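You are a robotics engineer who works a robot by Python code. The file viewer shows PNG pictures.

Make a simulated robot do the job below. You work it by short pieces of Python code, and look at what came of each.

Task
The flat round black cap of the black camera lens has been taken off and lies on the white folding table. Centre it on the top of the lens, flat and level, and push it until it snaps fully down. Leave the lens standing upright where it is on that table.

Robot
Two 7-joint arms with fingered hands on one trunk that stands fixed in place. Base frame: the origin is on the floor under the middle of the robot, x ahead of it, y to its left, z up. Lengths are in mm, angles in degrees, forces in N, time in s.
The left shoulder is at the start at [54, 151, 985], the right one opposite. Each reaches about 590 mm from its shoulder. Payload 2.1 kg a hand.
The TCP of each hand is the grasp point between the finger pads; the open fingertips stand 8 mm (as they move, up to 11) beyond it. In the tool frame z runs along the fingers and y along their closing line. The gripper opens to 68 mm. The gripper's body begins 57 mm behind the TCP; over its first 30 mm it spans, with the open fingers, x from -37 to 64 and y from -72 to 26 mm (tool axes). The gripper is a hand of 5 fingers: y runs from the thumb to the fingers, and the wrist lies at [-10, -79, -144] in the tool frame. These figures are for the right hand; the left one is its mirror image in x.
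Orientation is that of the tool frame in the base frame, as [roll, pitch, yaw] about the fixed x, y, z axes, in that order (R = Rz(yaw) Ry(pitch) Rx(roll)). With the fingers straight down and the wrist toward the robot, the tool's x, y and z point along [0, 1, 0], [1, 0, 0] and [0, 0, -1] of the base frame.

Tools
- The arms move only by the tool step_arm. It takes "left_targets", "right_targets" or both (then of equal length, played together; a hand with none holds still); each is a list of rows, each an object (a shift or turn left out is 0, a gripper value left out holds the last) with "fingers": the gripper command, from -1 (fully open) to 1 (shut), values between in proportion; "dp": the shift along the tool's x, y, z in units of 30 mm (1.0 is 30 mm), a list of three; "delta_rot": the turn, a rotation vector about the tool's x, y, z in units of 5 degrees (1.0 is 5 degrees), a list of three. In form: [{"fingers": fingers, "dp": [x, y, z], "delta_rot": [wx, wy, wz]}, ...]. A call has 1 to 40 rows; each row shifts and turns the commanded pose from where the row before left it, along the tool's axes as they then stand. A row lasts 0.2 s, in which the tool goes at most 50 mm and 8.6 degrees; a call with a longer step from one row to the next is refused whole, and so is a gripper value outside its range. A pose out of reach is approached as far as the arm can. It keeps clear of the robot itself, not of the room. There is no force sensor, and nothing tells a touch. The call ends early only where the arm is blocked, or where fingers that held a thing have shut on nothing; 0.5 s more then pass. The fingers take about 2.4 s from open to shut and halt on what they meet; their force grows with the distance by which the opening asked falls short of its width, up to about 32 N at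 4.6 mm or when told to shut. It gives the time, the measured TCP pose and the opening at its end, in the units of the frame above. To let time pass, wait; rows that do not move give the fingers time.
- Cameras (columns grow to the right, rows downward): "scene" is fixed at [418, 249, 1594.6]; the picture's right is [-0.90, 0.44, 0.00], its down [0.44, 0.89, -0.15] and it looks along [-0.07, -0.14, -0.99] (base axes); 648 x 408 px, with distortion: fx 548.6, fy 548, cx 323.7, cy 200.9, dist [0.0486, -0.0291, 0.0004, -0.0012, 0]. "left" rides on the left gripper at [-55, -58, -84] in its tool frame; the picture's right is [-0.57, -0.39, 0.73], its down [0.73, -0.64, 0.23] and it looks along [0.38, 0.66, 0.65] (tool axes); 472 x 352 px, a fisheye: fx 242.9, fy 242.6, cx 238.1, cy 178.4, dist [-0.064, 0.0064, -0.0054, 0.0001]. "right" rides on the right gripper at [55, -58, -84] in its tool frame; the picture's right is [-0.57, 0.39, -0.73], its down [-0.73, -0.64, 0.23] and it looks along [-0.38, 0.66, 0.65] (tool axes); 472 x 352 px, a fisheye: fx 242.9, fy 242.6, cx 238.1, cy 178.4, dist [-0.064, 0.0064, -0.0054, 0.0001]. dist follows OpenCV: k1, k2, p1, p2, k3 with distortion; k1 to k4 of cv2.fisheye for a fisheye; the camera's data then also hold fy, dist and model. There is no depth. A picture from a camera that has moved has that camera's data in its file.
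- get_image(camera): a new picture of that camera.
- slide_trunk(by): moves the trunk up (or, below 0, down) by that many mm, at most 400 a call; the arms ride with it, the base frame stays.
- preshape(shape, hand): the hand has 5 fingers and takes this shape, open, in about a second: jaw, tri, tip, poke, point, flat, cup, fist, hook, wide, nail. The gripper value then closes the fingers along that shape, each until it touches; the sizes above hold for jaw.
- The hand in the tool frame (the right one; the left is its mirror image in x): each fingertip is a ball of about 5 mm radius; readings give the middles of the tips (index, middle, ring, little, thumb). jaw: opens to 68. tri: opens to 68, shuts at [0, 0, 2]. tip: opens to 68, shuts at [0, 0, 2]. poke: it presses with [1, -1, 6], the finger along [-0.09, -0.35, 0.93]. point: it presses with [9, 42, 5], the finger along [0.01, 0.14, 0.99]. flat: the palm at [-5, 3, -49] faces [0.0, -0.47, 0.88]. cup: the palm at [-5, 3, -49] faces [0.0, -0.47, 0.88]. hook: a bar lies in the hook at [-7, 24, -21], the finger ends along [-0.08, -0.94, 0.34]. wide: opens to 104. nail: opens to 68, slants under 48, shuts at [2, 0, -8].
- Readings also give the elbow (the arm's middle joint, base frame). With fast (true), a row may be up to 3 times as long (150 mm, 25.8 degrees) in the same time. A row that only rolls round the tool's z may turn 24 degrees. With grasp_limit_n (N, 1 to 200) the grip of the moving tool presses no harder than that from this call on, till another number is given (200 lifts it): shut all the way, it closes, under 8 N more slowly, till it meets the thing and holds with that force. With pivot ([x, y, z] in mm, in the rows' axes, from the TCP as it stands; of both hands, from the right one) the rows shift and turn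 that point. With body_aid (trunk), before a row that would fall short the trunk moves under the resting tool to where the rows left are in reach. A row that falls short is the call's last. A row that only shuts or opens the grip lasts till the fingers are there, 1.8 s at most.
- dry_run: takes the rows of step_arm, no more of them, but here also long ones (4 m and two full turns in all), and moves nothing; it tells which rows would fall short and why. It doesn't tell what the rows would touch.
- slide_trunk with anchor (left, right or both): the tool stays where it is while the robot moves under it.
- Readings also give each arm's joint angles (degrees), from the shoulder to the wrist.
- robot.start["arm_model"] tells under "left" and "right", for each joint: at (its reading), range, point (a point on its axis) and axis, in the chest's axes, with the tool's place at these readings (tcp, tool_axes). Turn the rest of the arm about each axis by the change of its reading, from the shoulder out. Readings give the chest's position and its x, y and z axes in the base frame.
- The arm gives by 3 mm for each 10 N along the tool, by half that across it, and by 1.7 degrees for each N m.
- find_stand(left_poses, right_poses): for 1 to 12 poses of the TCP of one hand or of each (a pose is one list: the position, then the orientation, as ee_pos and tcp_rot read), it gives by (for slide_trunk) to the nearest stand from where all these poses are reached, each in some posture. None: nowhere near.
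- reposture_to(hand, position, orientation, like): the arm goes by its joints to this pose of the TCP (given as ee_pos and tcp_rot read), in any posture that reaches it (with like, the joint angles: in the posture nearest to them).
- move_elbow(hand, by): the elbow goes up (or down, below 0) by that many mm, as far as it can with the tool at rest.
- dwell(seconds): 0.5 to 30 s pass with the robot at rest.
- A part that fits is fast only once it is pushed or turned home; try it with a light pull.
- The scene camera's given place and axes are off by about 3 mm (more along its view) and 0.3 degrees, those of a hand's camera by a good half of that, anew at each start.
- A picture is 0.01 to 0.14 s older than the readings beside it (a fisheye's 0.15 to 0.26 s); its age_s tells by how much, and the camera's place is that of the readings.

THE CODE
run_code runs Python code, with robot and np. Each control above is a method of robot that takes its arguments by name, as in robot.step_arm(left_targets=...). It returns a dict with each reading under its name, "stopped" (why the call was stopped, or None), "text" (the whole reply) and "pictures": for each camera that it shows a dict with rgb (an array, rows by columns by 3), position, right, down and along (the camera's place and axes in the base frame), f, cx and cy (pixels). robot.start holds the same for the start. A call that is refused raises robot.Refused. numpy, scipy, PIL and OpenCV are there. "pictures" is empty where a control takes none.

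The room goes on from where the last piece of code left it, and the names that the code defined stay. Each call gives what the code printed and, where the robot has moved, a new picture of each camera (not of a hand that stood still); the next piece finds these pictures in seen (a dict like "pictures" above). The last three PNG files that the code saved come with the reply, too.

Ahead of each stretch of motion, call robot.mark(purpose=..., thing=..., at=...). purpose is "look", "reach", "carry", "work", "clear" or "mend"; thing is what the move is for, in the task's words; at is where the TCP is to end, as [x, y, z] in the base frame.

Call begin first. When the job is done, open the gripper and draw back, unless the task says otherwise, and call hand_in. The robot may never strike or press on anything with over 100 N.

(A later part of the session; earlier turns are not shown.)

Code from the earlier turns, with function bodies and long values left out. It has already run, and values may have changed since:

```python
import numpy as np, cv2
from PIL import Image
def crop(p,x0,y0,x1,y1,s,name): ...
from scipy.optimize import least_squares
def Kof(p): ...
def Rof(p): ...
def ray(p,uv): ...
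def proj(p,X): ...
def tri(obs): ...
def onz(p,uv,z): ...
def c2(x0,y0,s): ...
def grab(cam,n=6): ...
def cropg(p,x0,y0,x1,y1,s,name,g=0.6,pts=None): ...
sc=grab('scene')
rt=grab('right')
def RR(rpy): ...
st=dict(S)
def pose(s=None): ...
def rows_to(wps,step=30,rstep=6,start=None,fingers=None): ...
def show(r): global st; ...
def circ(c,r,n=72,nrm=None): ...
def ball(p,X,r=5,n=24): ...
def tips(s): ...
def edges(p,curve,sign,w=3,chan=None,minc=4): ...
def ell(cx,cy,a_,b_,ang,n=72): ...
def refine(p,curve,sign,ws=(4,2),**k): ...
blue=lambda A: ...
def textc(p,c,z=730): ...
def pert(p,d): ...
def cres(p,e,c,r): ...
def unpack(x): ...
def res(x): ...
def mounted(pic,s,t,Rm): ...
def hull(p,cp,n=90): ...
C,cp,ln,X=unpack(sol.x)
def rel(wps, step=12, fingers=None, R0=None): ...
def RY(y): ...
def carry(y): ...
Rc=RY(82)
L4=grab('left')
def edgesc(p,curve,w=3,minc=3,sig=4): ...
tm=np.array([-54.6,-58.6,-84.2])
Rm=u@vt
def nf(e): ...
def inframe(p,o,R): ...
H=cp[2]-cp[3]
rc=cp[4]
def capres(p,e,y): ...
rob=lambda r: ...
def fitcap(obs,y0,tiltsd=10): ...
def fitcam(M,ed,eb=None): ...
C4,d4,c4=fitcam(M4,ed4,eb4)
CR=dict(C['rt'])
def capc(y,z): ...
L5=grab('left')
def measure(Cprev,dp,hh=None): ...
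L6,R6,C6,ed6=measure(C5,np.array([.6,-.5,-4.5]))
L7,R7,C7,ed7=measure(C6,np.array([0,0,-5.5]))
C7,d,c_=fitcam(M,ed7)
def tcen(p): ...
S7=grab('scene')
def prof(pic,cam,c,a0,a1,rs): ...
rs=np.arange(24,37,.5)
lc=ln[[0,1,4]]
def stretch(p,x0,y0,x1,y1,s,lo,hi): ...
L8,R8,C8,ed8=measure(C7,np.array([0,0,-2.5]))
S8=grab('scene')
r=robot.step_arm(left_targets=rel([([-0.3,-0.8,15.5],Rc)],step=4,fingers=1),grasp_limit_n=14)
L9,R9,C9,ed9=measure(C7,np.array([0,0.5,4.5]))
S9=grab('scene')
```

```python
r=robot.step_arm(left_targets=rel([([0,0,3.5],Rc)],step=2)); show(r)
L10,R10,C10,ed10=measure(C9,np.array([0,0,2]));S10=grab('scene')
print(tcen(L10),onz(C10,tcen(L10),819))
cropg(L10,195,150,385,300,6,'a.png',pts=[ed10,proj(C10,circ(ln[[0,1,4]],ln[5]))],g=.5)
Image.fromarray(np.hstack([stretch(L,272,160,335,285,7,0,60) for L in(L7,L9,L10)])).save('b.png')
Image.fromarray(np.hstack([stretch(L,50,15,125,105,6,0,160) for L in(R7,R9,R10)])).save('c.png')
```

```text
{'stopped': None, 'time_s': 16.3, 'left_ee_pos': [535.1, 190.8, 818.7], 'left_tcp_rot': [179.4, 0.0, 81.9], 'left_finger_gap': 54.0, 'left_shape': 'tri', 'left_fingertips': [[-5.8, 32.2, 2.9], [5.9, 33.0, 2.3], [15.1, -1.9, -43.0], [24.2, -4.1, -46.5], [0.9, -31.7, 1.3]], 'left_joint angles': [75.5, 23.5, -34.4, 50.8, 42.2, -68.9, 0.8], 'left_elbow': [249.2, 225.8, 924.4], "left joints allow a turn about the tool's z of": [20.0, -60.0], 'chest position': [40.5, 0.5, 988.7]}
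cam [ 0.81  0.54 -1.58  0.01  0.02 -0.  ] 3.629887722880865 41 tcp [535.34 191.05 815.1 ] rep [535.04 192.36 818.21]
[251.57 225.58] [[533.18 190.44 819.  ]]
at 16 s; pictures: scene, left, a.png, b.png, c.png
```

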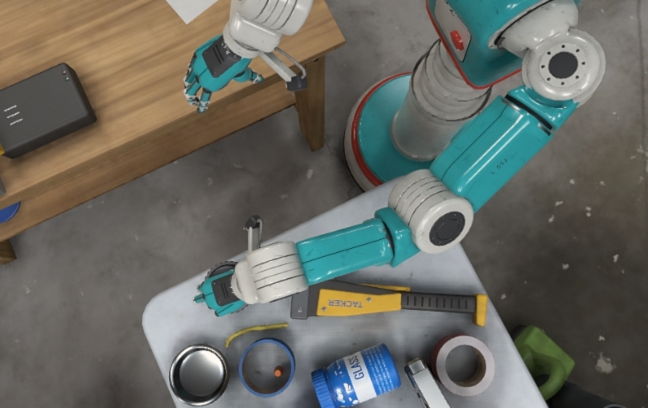

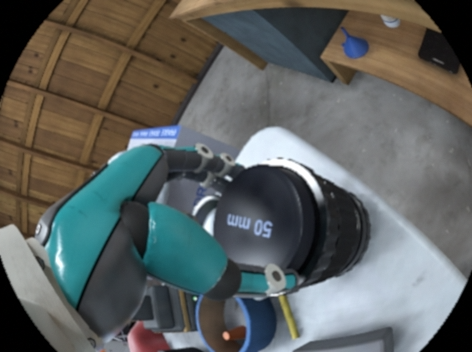

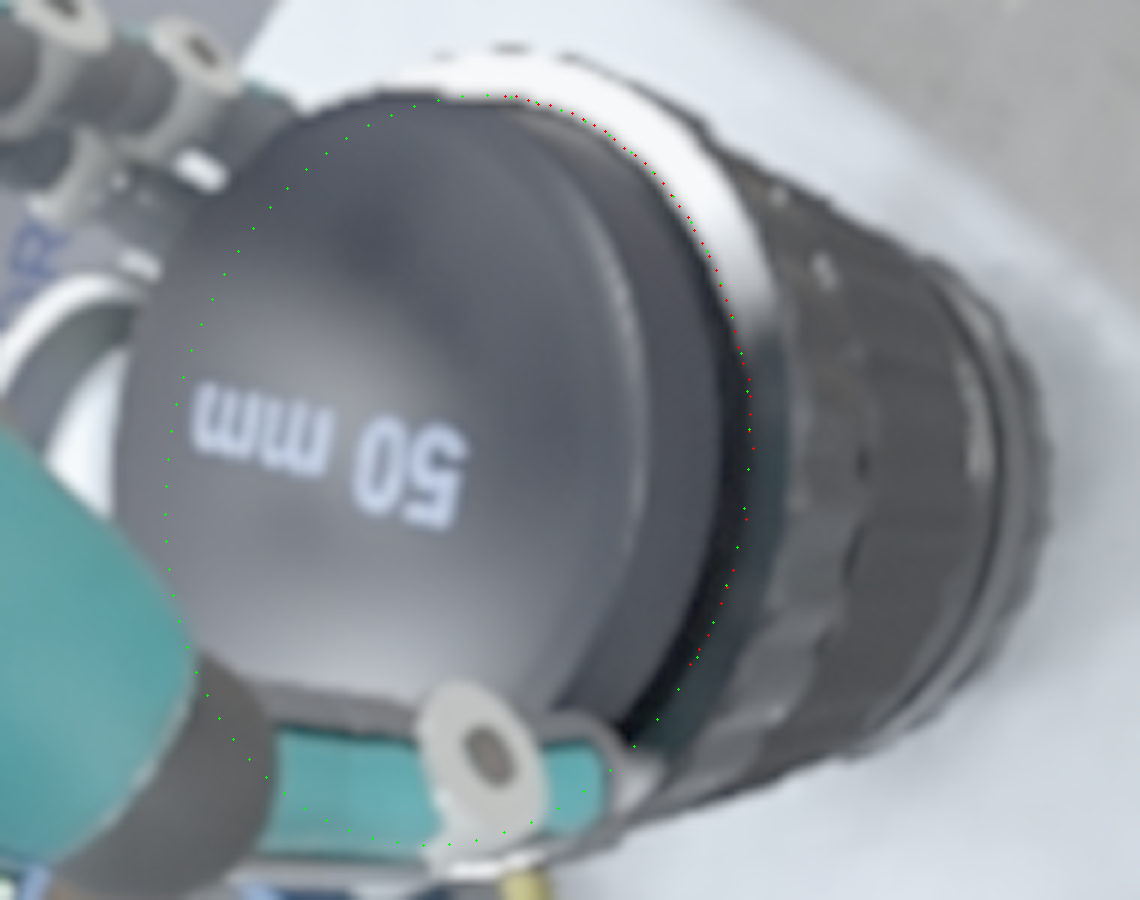

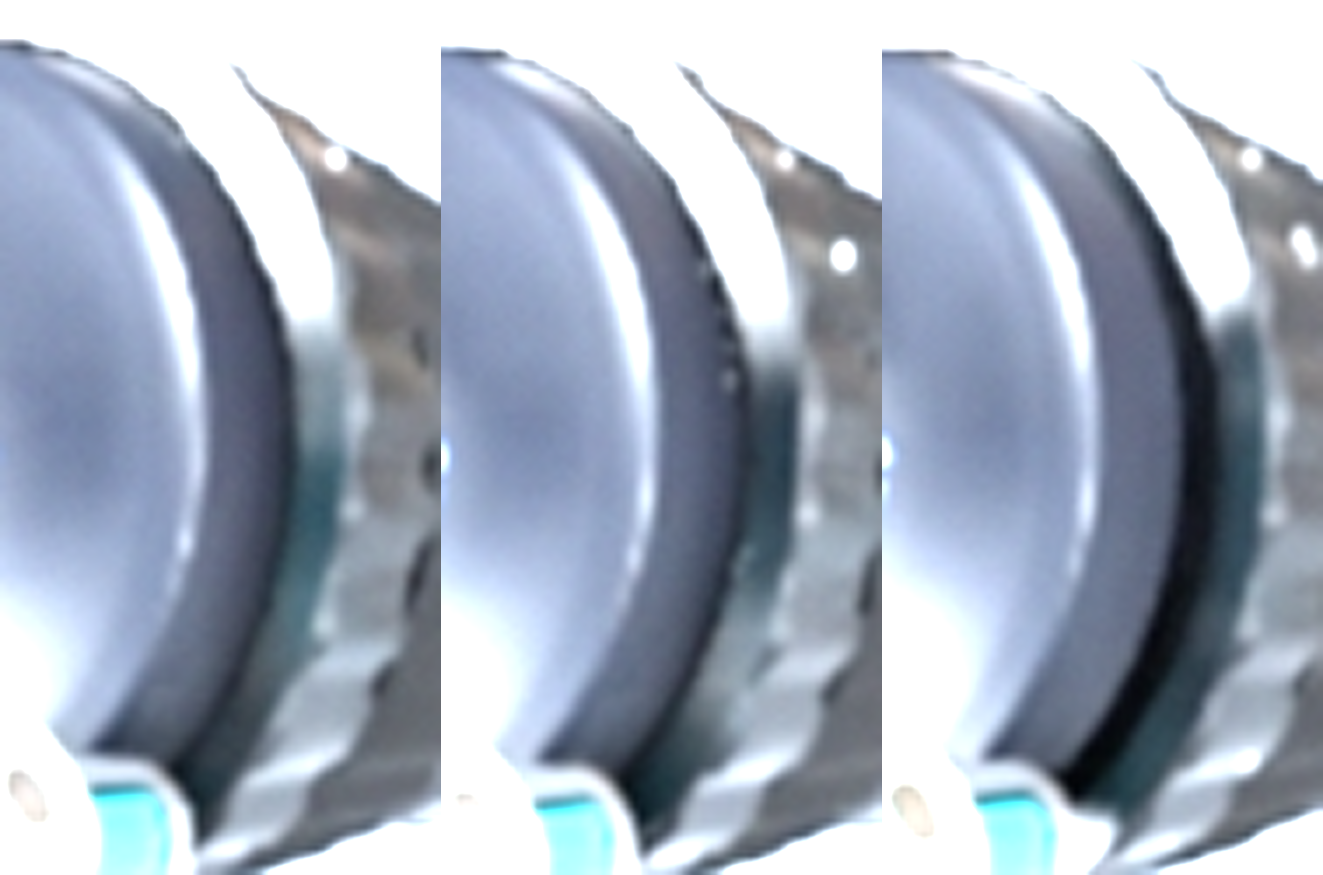

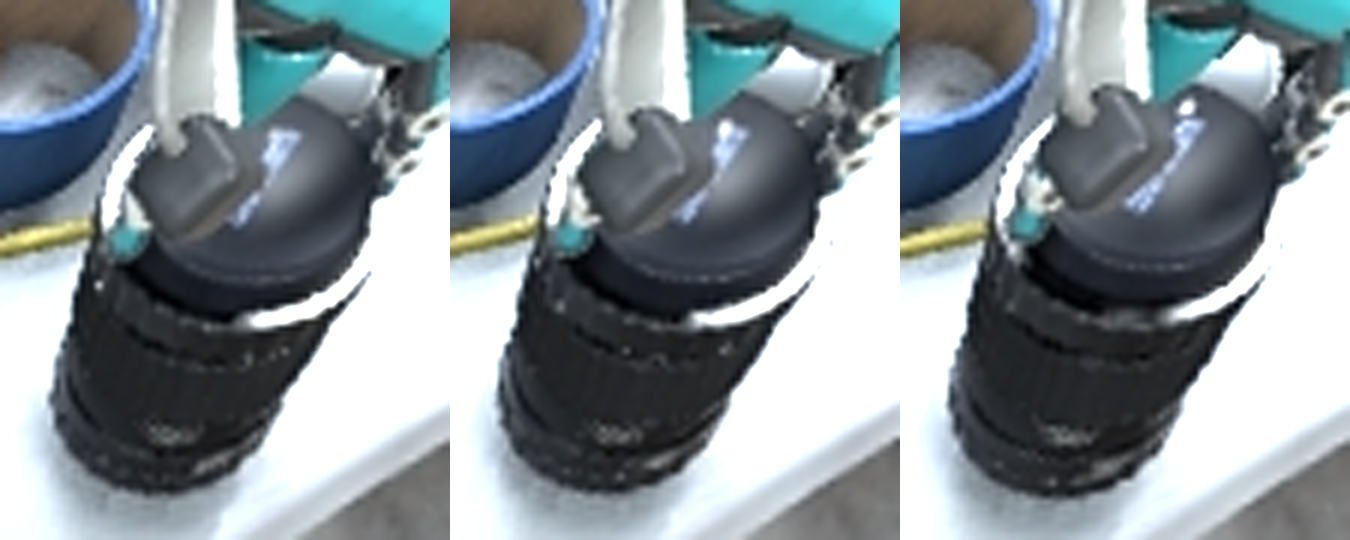

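```python
robot.mark(purpose='mend',thing='lens cap',at=[535,191,814])
r=robot.step_arm(left_targets=rel([([0,0,16],Rc,8),([0,0,16],Rc),([0.5,0.2,0],Rc,8),([0.5,0.2,-7],Rc,3.6)],fingers=1),grasp_limit_n=10); show(r)
L11,R11,C11,ed11=measure(C7,np.array([0,0.5,1.5]));S11=grab('scene')
print(tcen(L11),onz(C11,tcen(L11),819))
np.set_printoptions(precision=1,linewidth=200)
print('     ',rs)
for a0,a1 in((-125,-105),(-105,-85),(-85,-68)):
    print(' S7 ',prof(S7,C['sc'],lc+[0,0,7],a0,a1,rs).round())
    print(' now',prof(S11,C['sc'],lc+[0,0,7],a0,a1,rs).round())
np.set_printoptions(precision=2)
cropg(L11,195,150,385,300,6,'a.png',pts=[ed11,proj(C11,circ(ln[[0,1,4]],ln[5]))],g=.5)
Image.fromarray(np.hstack([stretch(L,272,160,335,285,7,0,60) for L in(L6,L7,L11)])).save('b.png')
Image.fromarray(np.hstack([stretch(L,50,15,125,105,6,0,160) for L in(R6,R7,R11)])).save('c.png')
```

```text
{'stopped': 'stopped in row 3 (left hand): the held thing left the tool; the commanded pose is now the measured one', 'time_s': 17.1, 'left_ee_pos': [535.0, 191.4, 836.0], 'left_tcp_rot': [179.2, 0.0, 81.8], 'left_finger_gap': 21.2, 'left_shape': 'tri', 'left_fingertips': [[-5.2, 10.8, 0.8], [6.6, 13.5, 0.4], [15.1, -1.9, -43.0], [24.2, -4.1, -46.5], [-0.9, -1.9, -2.6]], 'left_joint angles': [77.8, 23.6, -34.2, 51.1, 42.4, -71.5, 0.9], 'left_elbow': [252.9, 226.3, 929.7], "left joints allow a turn about the tool's z of": [20.0, -60.0], 'chest position': [39.9, 0.2, 988.8]}
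cam [ 0.16  0.27  0.18  0.   -0.01  0.  ] 12.686409932315067 17 tcp [535.12 191.06 813.73] rep [533.01 191.8  834.82]
[241.86 227.79] [[535.44 194.64 819.  ]]
      [24.  24.5 25.  25.5 26.  26.5 27.  27.5 28.  28.5 29.  29.5 30.  30.5 31.  31.5 32.  32.5 33.  33.5 34.  34.5 35.  35.5 36.  36.5]
 S7  [ 74.  73.  72.  72.  72.  73.  76.  82.  87.  87.  79.  67.  53.  43.  41.  47.  61.  75.  85.  87.  85.  78.  74.  78.  94. 114.]
 now [80. 75. 71. 69. 68. 69. 71. 72. 74. 76. 78. 82. 86. 90. 90. 87. 79. 69. 60. 54. 52. 56. 62. 68. 74. 79.]
 S7  [70. 71. 73. 74. 77. 80. 85. 91. 94. 91. 81. 65. 49. 43. 49. 63. 79. 89. 92. 91. 88. 86. 85. 87. 92. 97.]
 now [62. 63. 65. 67. 68. 70. 72. 75. 77. 78. 77. 74. 69. 65. 64. 65. 70. 76. 82. 87. 90. 92. 92. 93. 94. 96.]
 S7  [ 70.  66.  63.  63.  63.  65.  67.  70.  69.  64.  54.  43.  39.  46.  61.  77.  90.  96.  97.  97.  97.  99. 102. 105. 107. 107.]
 now [ 73.  66.  60.  56.  54.  52.  50.  50.  53.  58.  66.  75.  82.  88.  92.  95. 100. 107. 116. 126. 132. 134. 130. 124. 116. 110.]
at 18 s; pictures: scene, left, a.png, b.png, c.png
```

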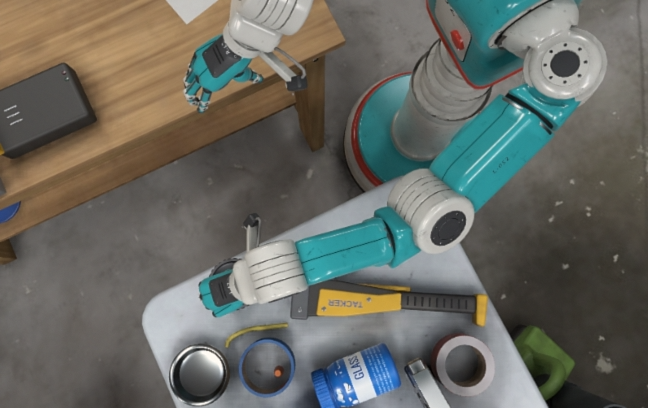

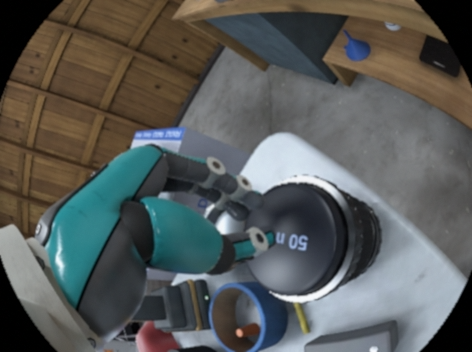

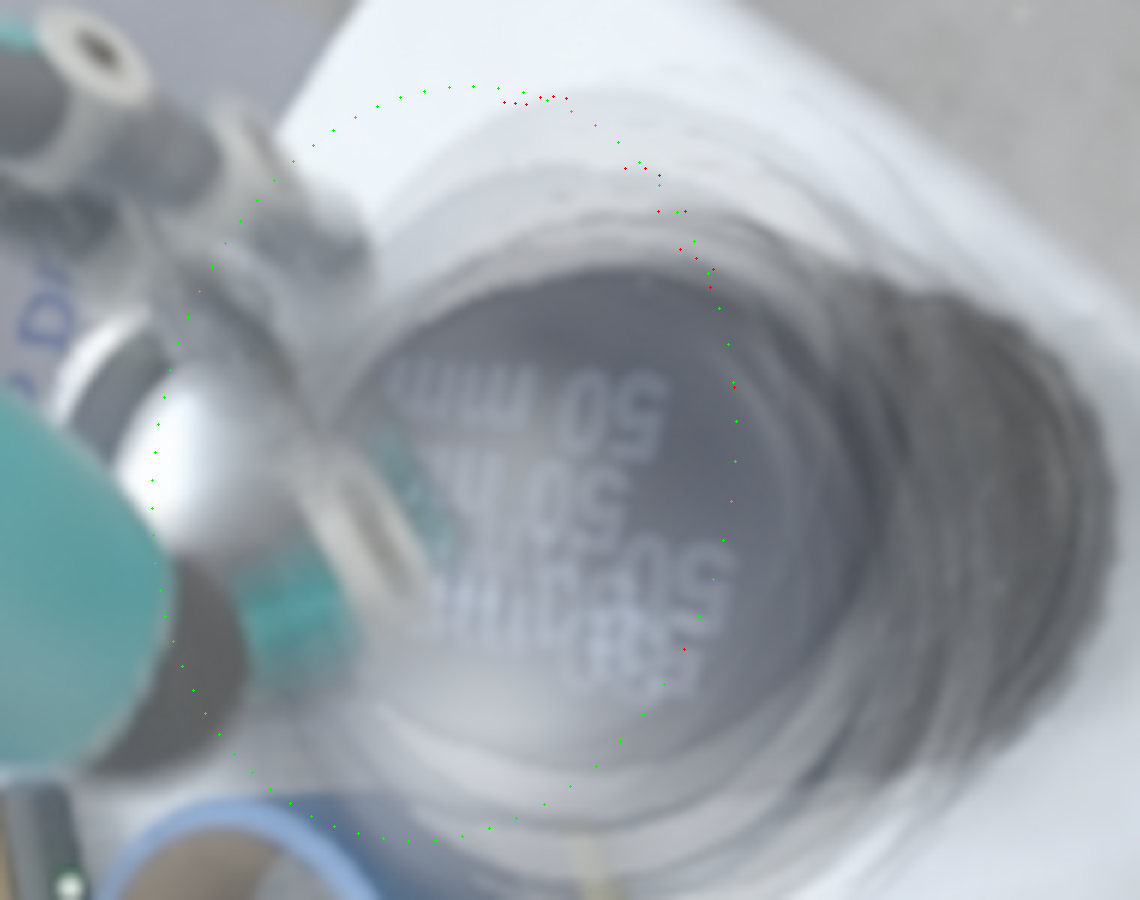

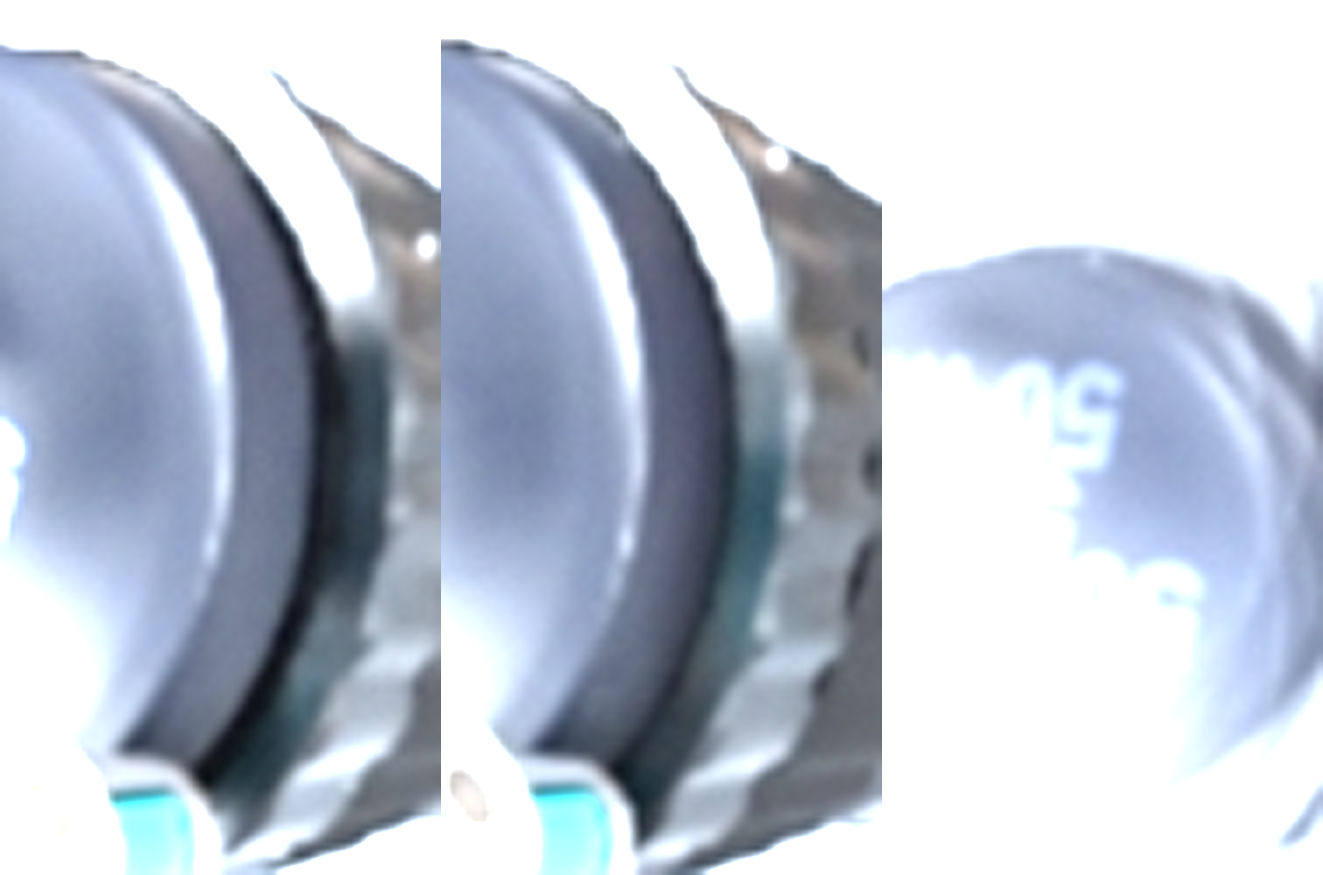

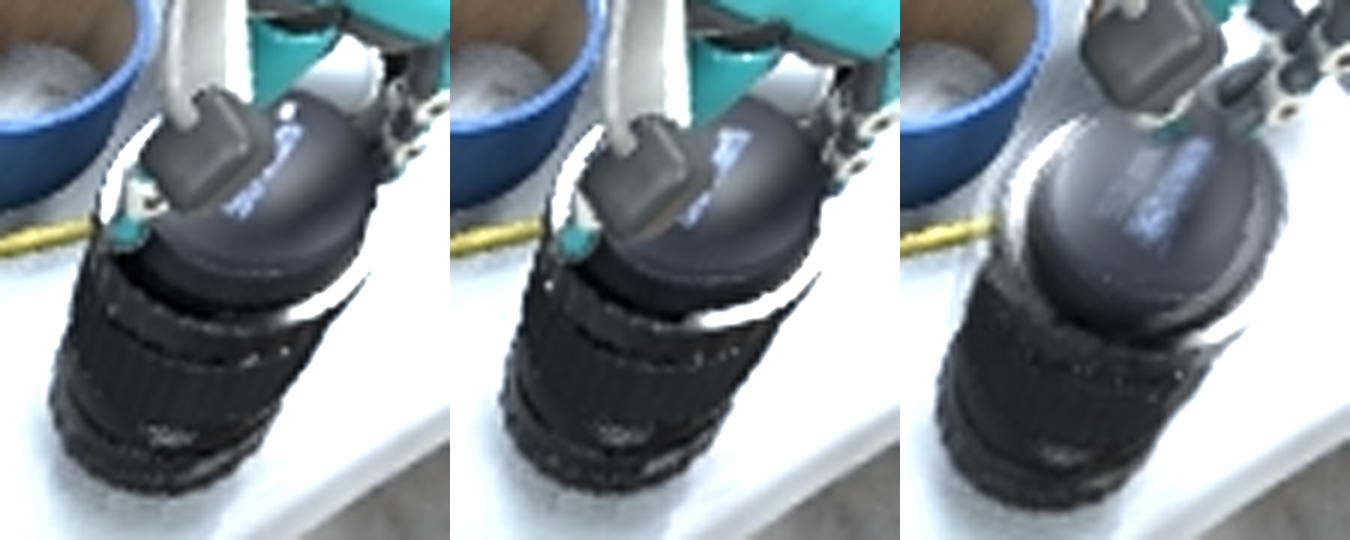

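```python
show(robot.dwell(seconds=1.5))
L12=grab('left');L12['st']=dict(st);R12=grab('right');S12=grab('scene')
cropg(L12,205,150,395,320,6,'a.png',g=.5)
cropg(S12,185,245,285,325,10,'b.png',g=.6,pts=[proj(C['sc'],circ(ln[[0,1,4]],ln[5]))])
Image.fromarray(np.hstack([stretch(L,50,15,125,105,6,0,160) for L in(R7,R10,R12)])).save('c.png')
```

```text
{'stopped': None, 'time_s': 19.2, 'left_ee_pos': [535.1, 191.5, 835.9], 'left_tcp_rot': [179.2, 0.0, 81.8], 'left_finger_gap': 0.2, 'left_shape': 'tri', 'left_fingertips': [[-6.0, 0.6, 2.6], [5.8, 4.0, 1.9], [16.3, -4.4, -40.0], [24.1, -5.2, -43.5], [1.6, -0.9, 2.0]], 'left_joint angles': [77.9, 23.6, -34.2, 51.0, 42.4, -71.5, 0.9], 'left_elbow': [252.9, 226.3, 929.7], 'chest position': [39.9, 0.2, 988.8]}
at 19 s; pictures: scene, a.png, b.png, c.png
```

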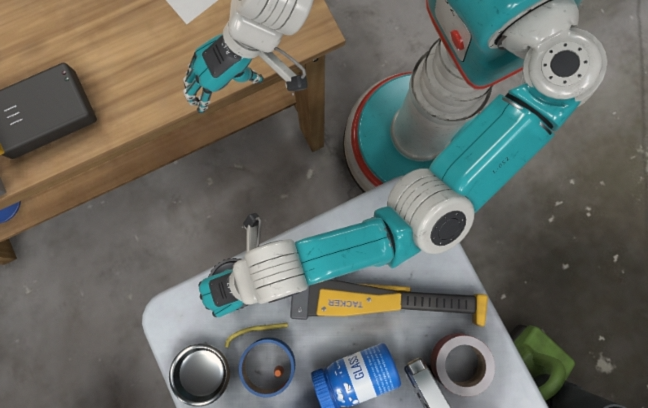

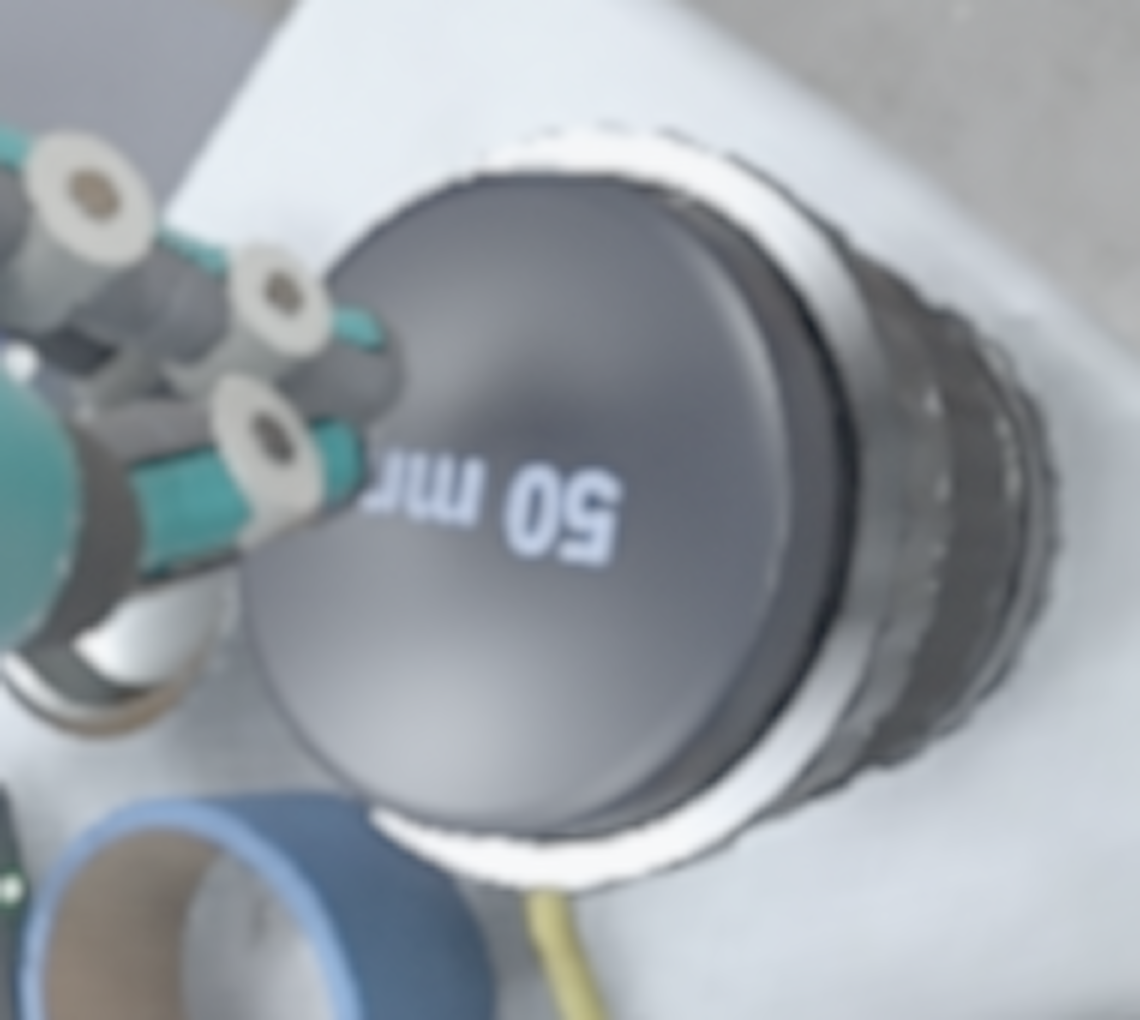

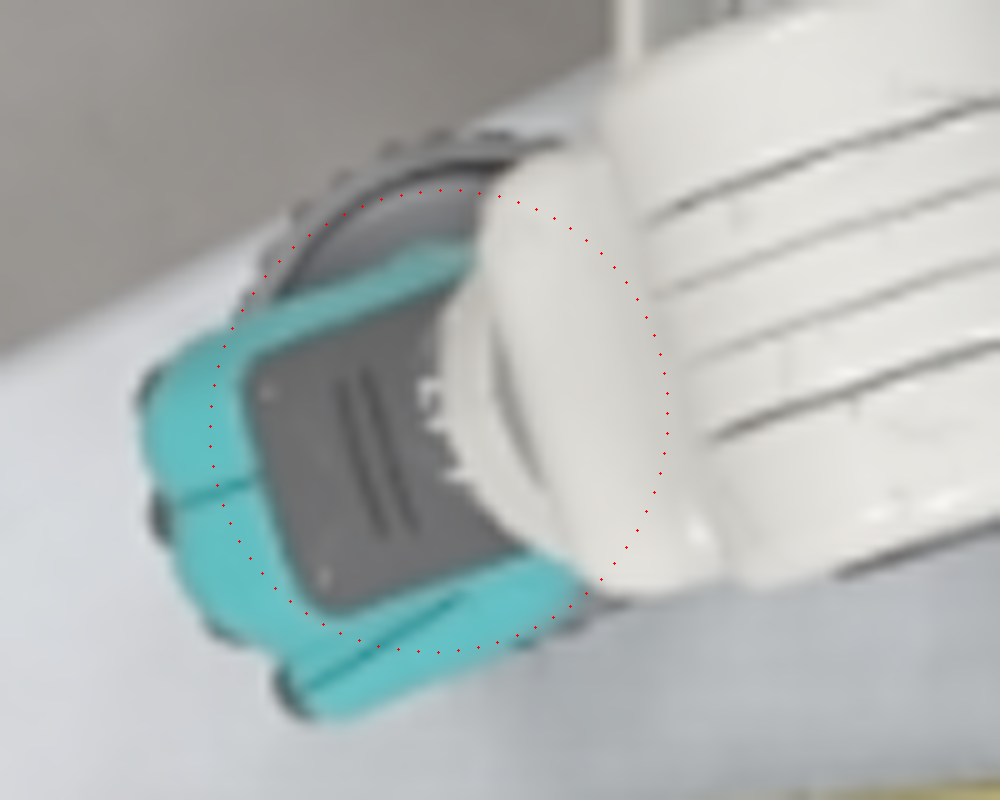

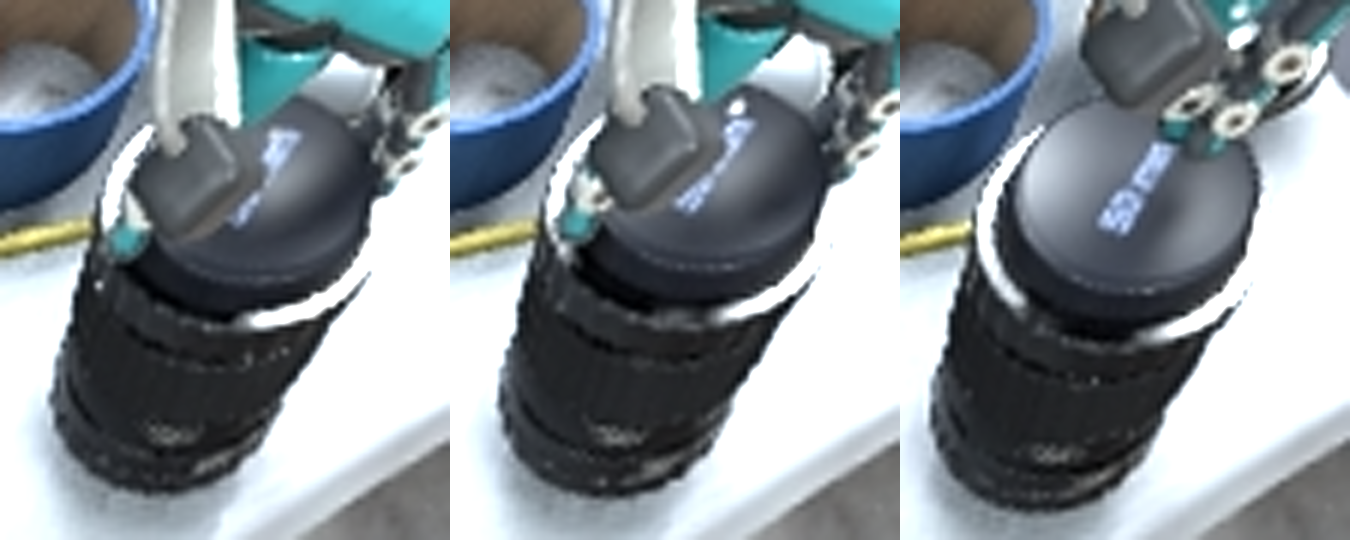

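```python
def lensfit(L,M,c0,w=3):
    ed=edges(L,proj(M,circ(c0,ln[5],160)),1,w,minc=6)
    ang=np.degrees(np.arctan2(*(onz(M,ed,c0[2])-c0)[:,[1,0]].T));a0=np.degrees(np.arctan2(*(M['position']-c0)[[1,0]]))
    ed=ed[np.abs((ang-a0+180)%360-180)<78]
    s=least_squares(lambda c:np.r_[rob(cres(M,ed,c,ln[5])),(c[2]-c0[2])/2],c0)
    return s.x,ed,s.cost
M12=mounted(L12,st,tm,Rm);print(M12['position'],L12['position'])
c0=np.array([530,190,806.5])
for w in(5,2.5): c0,ed12,cc=lensfit(L12,M12,c0,w);print(c0,cc,len(ed12))
hh=hull(M12,np.array([c0[0],c0[1],c0[2]+H,c0[2],rc]),140)
e12=edgesc(L12,hh,2.2,minc=3)
e12=e12[~((e12[:,0]<263)&(e12[:,1]<250))&~((e12[:,0]>297)&(e12[:,0]<338))&~((e12[:,0]>280)&(e12[:,1]>270))]
for sdv in(10,.01): print(fitcap([(M12,e12)],[*c0,0,0],sdv))
y12=fitcap([(M12,e12)],[*c0,0,0],1)[0]
cropg(L12,205,150,395,320,6,'a.png',g=.5,pts=[ed12,e12,proj(M12,capc(y12,0))])
c1=np.array([530,190,808.]);
for w in(3,2): c1,_,cc=lensfit(R12,CR,c1,w);print('right',c1,cc)
```

```text
[468.15 145.98 919.27] [466.8 146.  918.1]
[530.25 191.1  806.68] 2.8730732115927107 69
[530.26 191.12 806.65] 3.1944286894284497 69
(array([530.47, 191.3 , 807.48,  -1.65,  -1.45]), array([0.23, 0.15, 0.31, 0.56, 0.71]), np.float64(9.661477674756544))
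(array([530.77, 191.07, 807.3 ,  -0.  ,  -0.  ]), array([0.13, 0.09, 0.19, 0.01, 0.01]), np.float64(12.751038789497521))
right [529.12 191.45 807.08] 20.950734133167458
right [529.23 191.54 807.04] 3.8820525659518186
at 19 s; pictures: a.png
```

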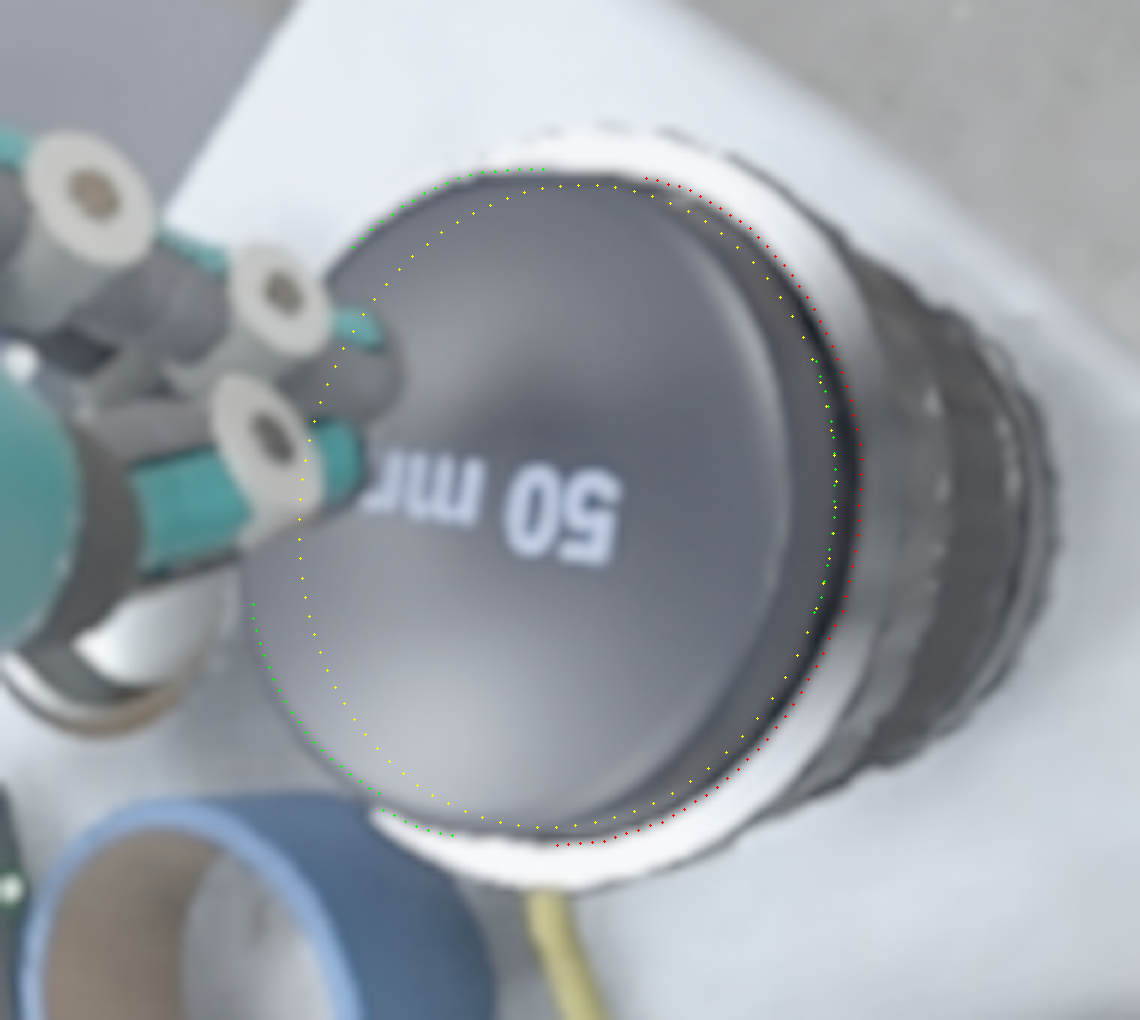

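```python
robot.mark(purpose='work',thing='lens cap',at=[529.5,191,821])
Rc=pose()[1]
r=robot.step_arm(left_targets=rel([([-5.6,-0.4,-6],Rc,5),([-5.6,-0.4,-21],Rc,3)])); show(r)
def check(c0):
    L=grab('left');L['st']=dict(st);Rr=grab('right');M=mounted(L,st,tm,Rm)
    for w in(4,2.5): c0,ed,cc=lensfit(L,M,c0,w)
    print('lens',c0,cc,len(ed),'tcp rep',L['position']-pose()[1].apply([-55,-58,-84]))
    return L,Rr,M,c0
L13,R13,M13,c13=check(c0)
cropg(L13,195,150,385,320,6,'a.png',g=.5)
Image.fromarray(np.hstack([stretch(L,50,15,125,105,6,0,160) for L in(R7,R12,R13)])).save('c.png')
```

```text
{'stopped': None, 'time_s': 21.1, 'left_ee_pos': [529.1, 189.1, 824.9], 'left_tcp_rot': [178.5, 0.2, 81.7], 'left_finger_gap': 0.2, 'left_shape': 'tri', 'left_fingertips': [[-6.0, -0.1, 2.4], [5.8, 4.0, 1.9], [16.7, -3.7, -41.1], [23.3, -5.4, -44.9], [0.4, 1.2, 1.9]], 'left_joint angles': [74.5, 24.4, -33.9, 54.0, 42.0, -69.9, 2.0], 'left_elbow': [248.6, 227.7, 919.4], "left joints allow a turn about the tool's z of": [20.0, -60.0], 'chest position': [37.6, 1.1, 986.9]}
lens [528.76 189.3  806.8 ] 3.647672597742331 66 tcp rep [529.35 188.95 825.16]
at 21 s; pictures: scene, left, a.png, c.png
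```

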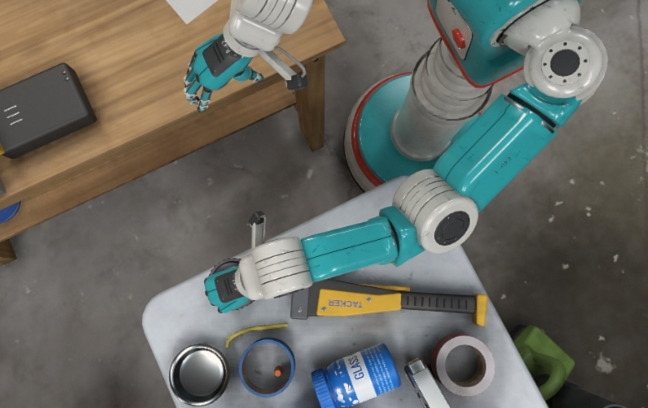

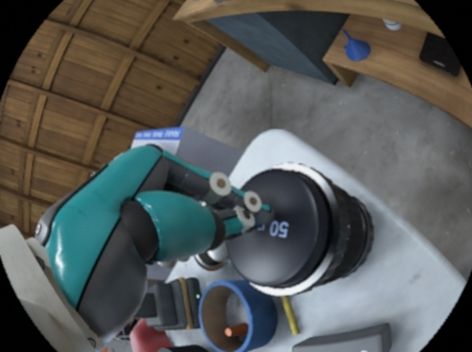

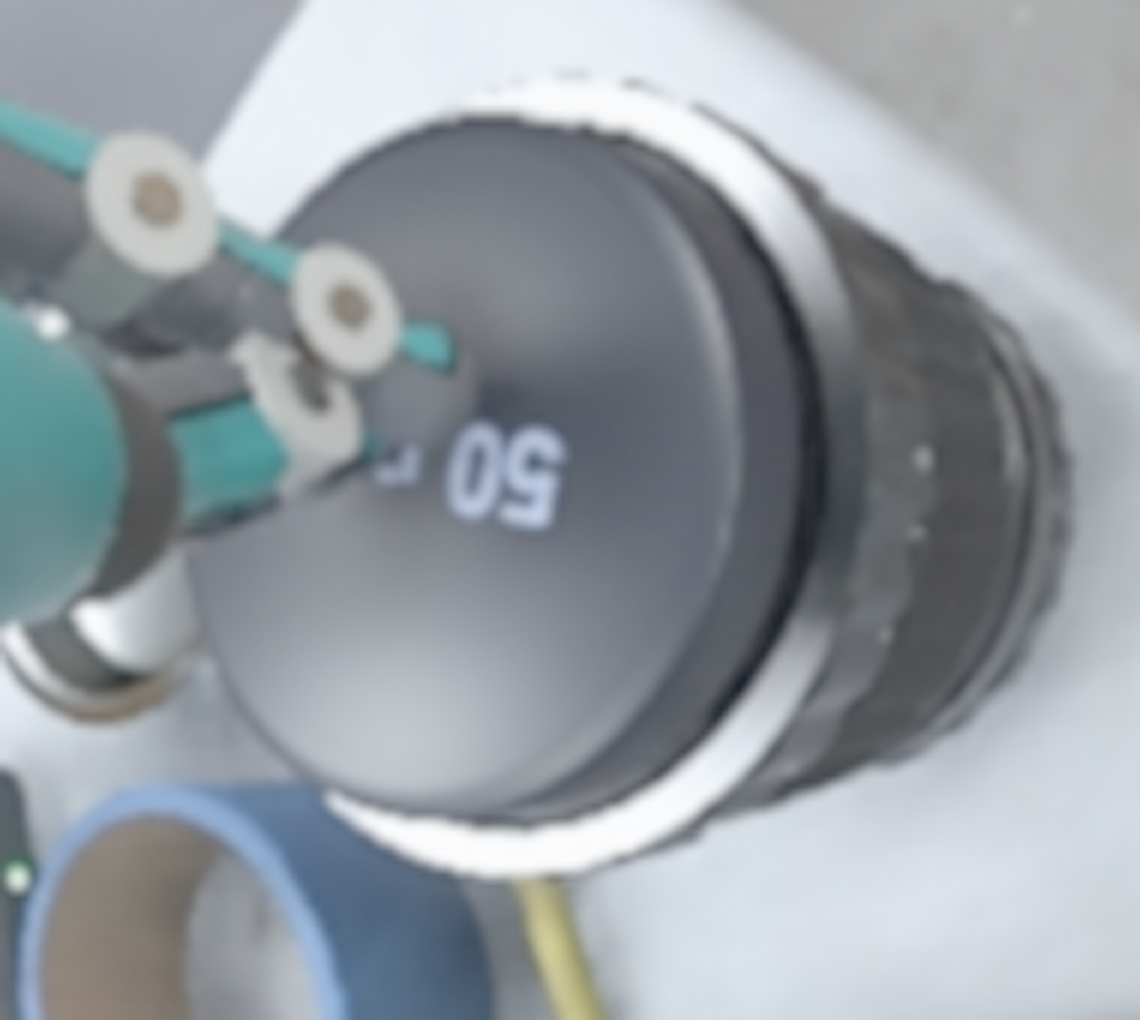

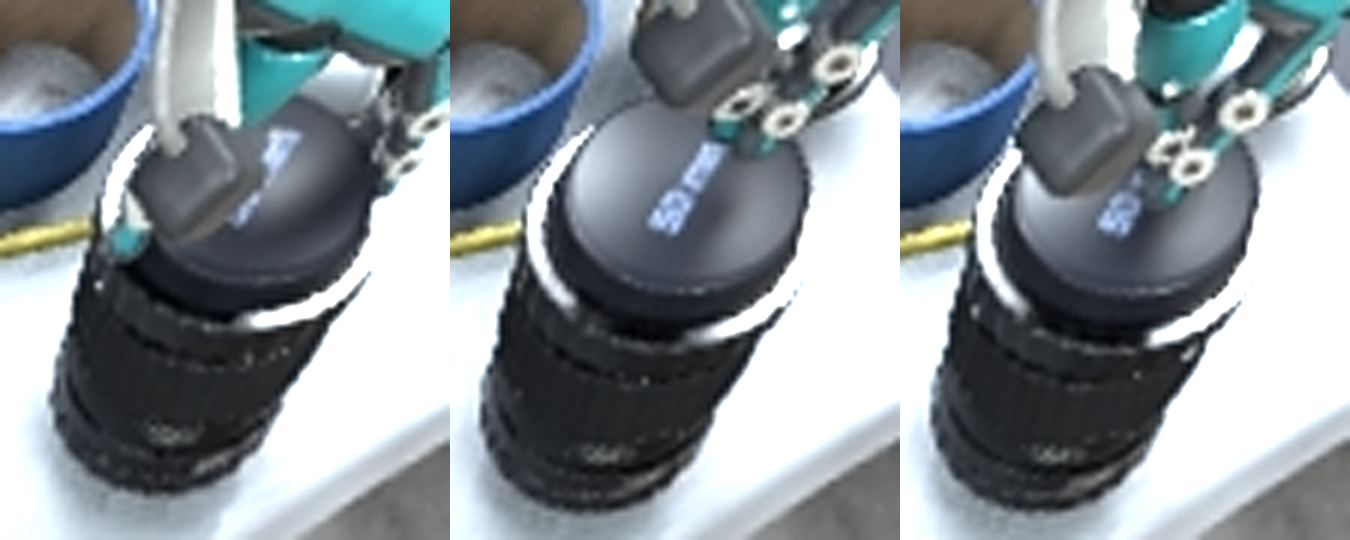

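```python
S13=grab('scene')
Image.fromarray(np.vstack([np.hstack([stretch(L,200,254,250,284,10,20,150) for L in row]) for row in((sc,S7,S8),(S9,S10,S13))])).save('a.png')
def rect(L,M,c,half=48,s=5,lo=0,hi=110):
    a0=np.arctan2(*(M['position']-c)[[1,0]]);u=np.array([np.cos(a0),np.sin(a0),0]);v=np.array([np.sin(a0),-np.cos(a0),0])
    g=np.arange(-half,half,1/s);A,B=np.meshgrid(g,g);uv=proj(M,c+np.outer(A.ravel(),u)+np.outer(B.ravel(),v)).astype(np.float32)
    I=cv2.remap(L['avg'].astype(np.float32),uv[:,0].reshape(A.shape),uv[:,1].reshape(A.shape),cv2.INTER_CUBIC)
    return (255*np.clip((I-lo)/(hi-lo),0,1)**.7).astype(np.uint8)
Image.fromarray(np.vstack([np.hstack([rect(L4,C4,lc),rect(L6,C6,lc),rect(L7,C7,lc)]),np.hstack([rect(L9,C9,lc),rect(L10,C10,lc),rect(L13,M13,c13)])])).save('b.png')
Image.fromarray(np.vstack([np.hstack([stretch(L,52,45,122,102,7,0,200) for L in row]) for row in((rt,R6,R7),(R8,R9,R10))])).save('c.png')
```

```text
at 21 s; pictures: a.png, b.png, c.png
```

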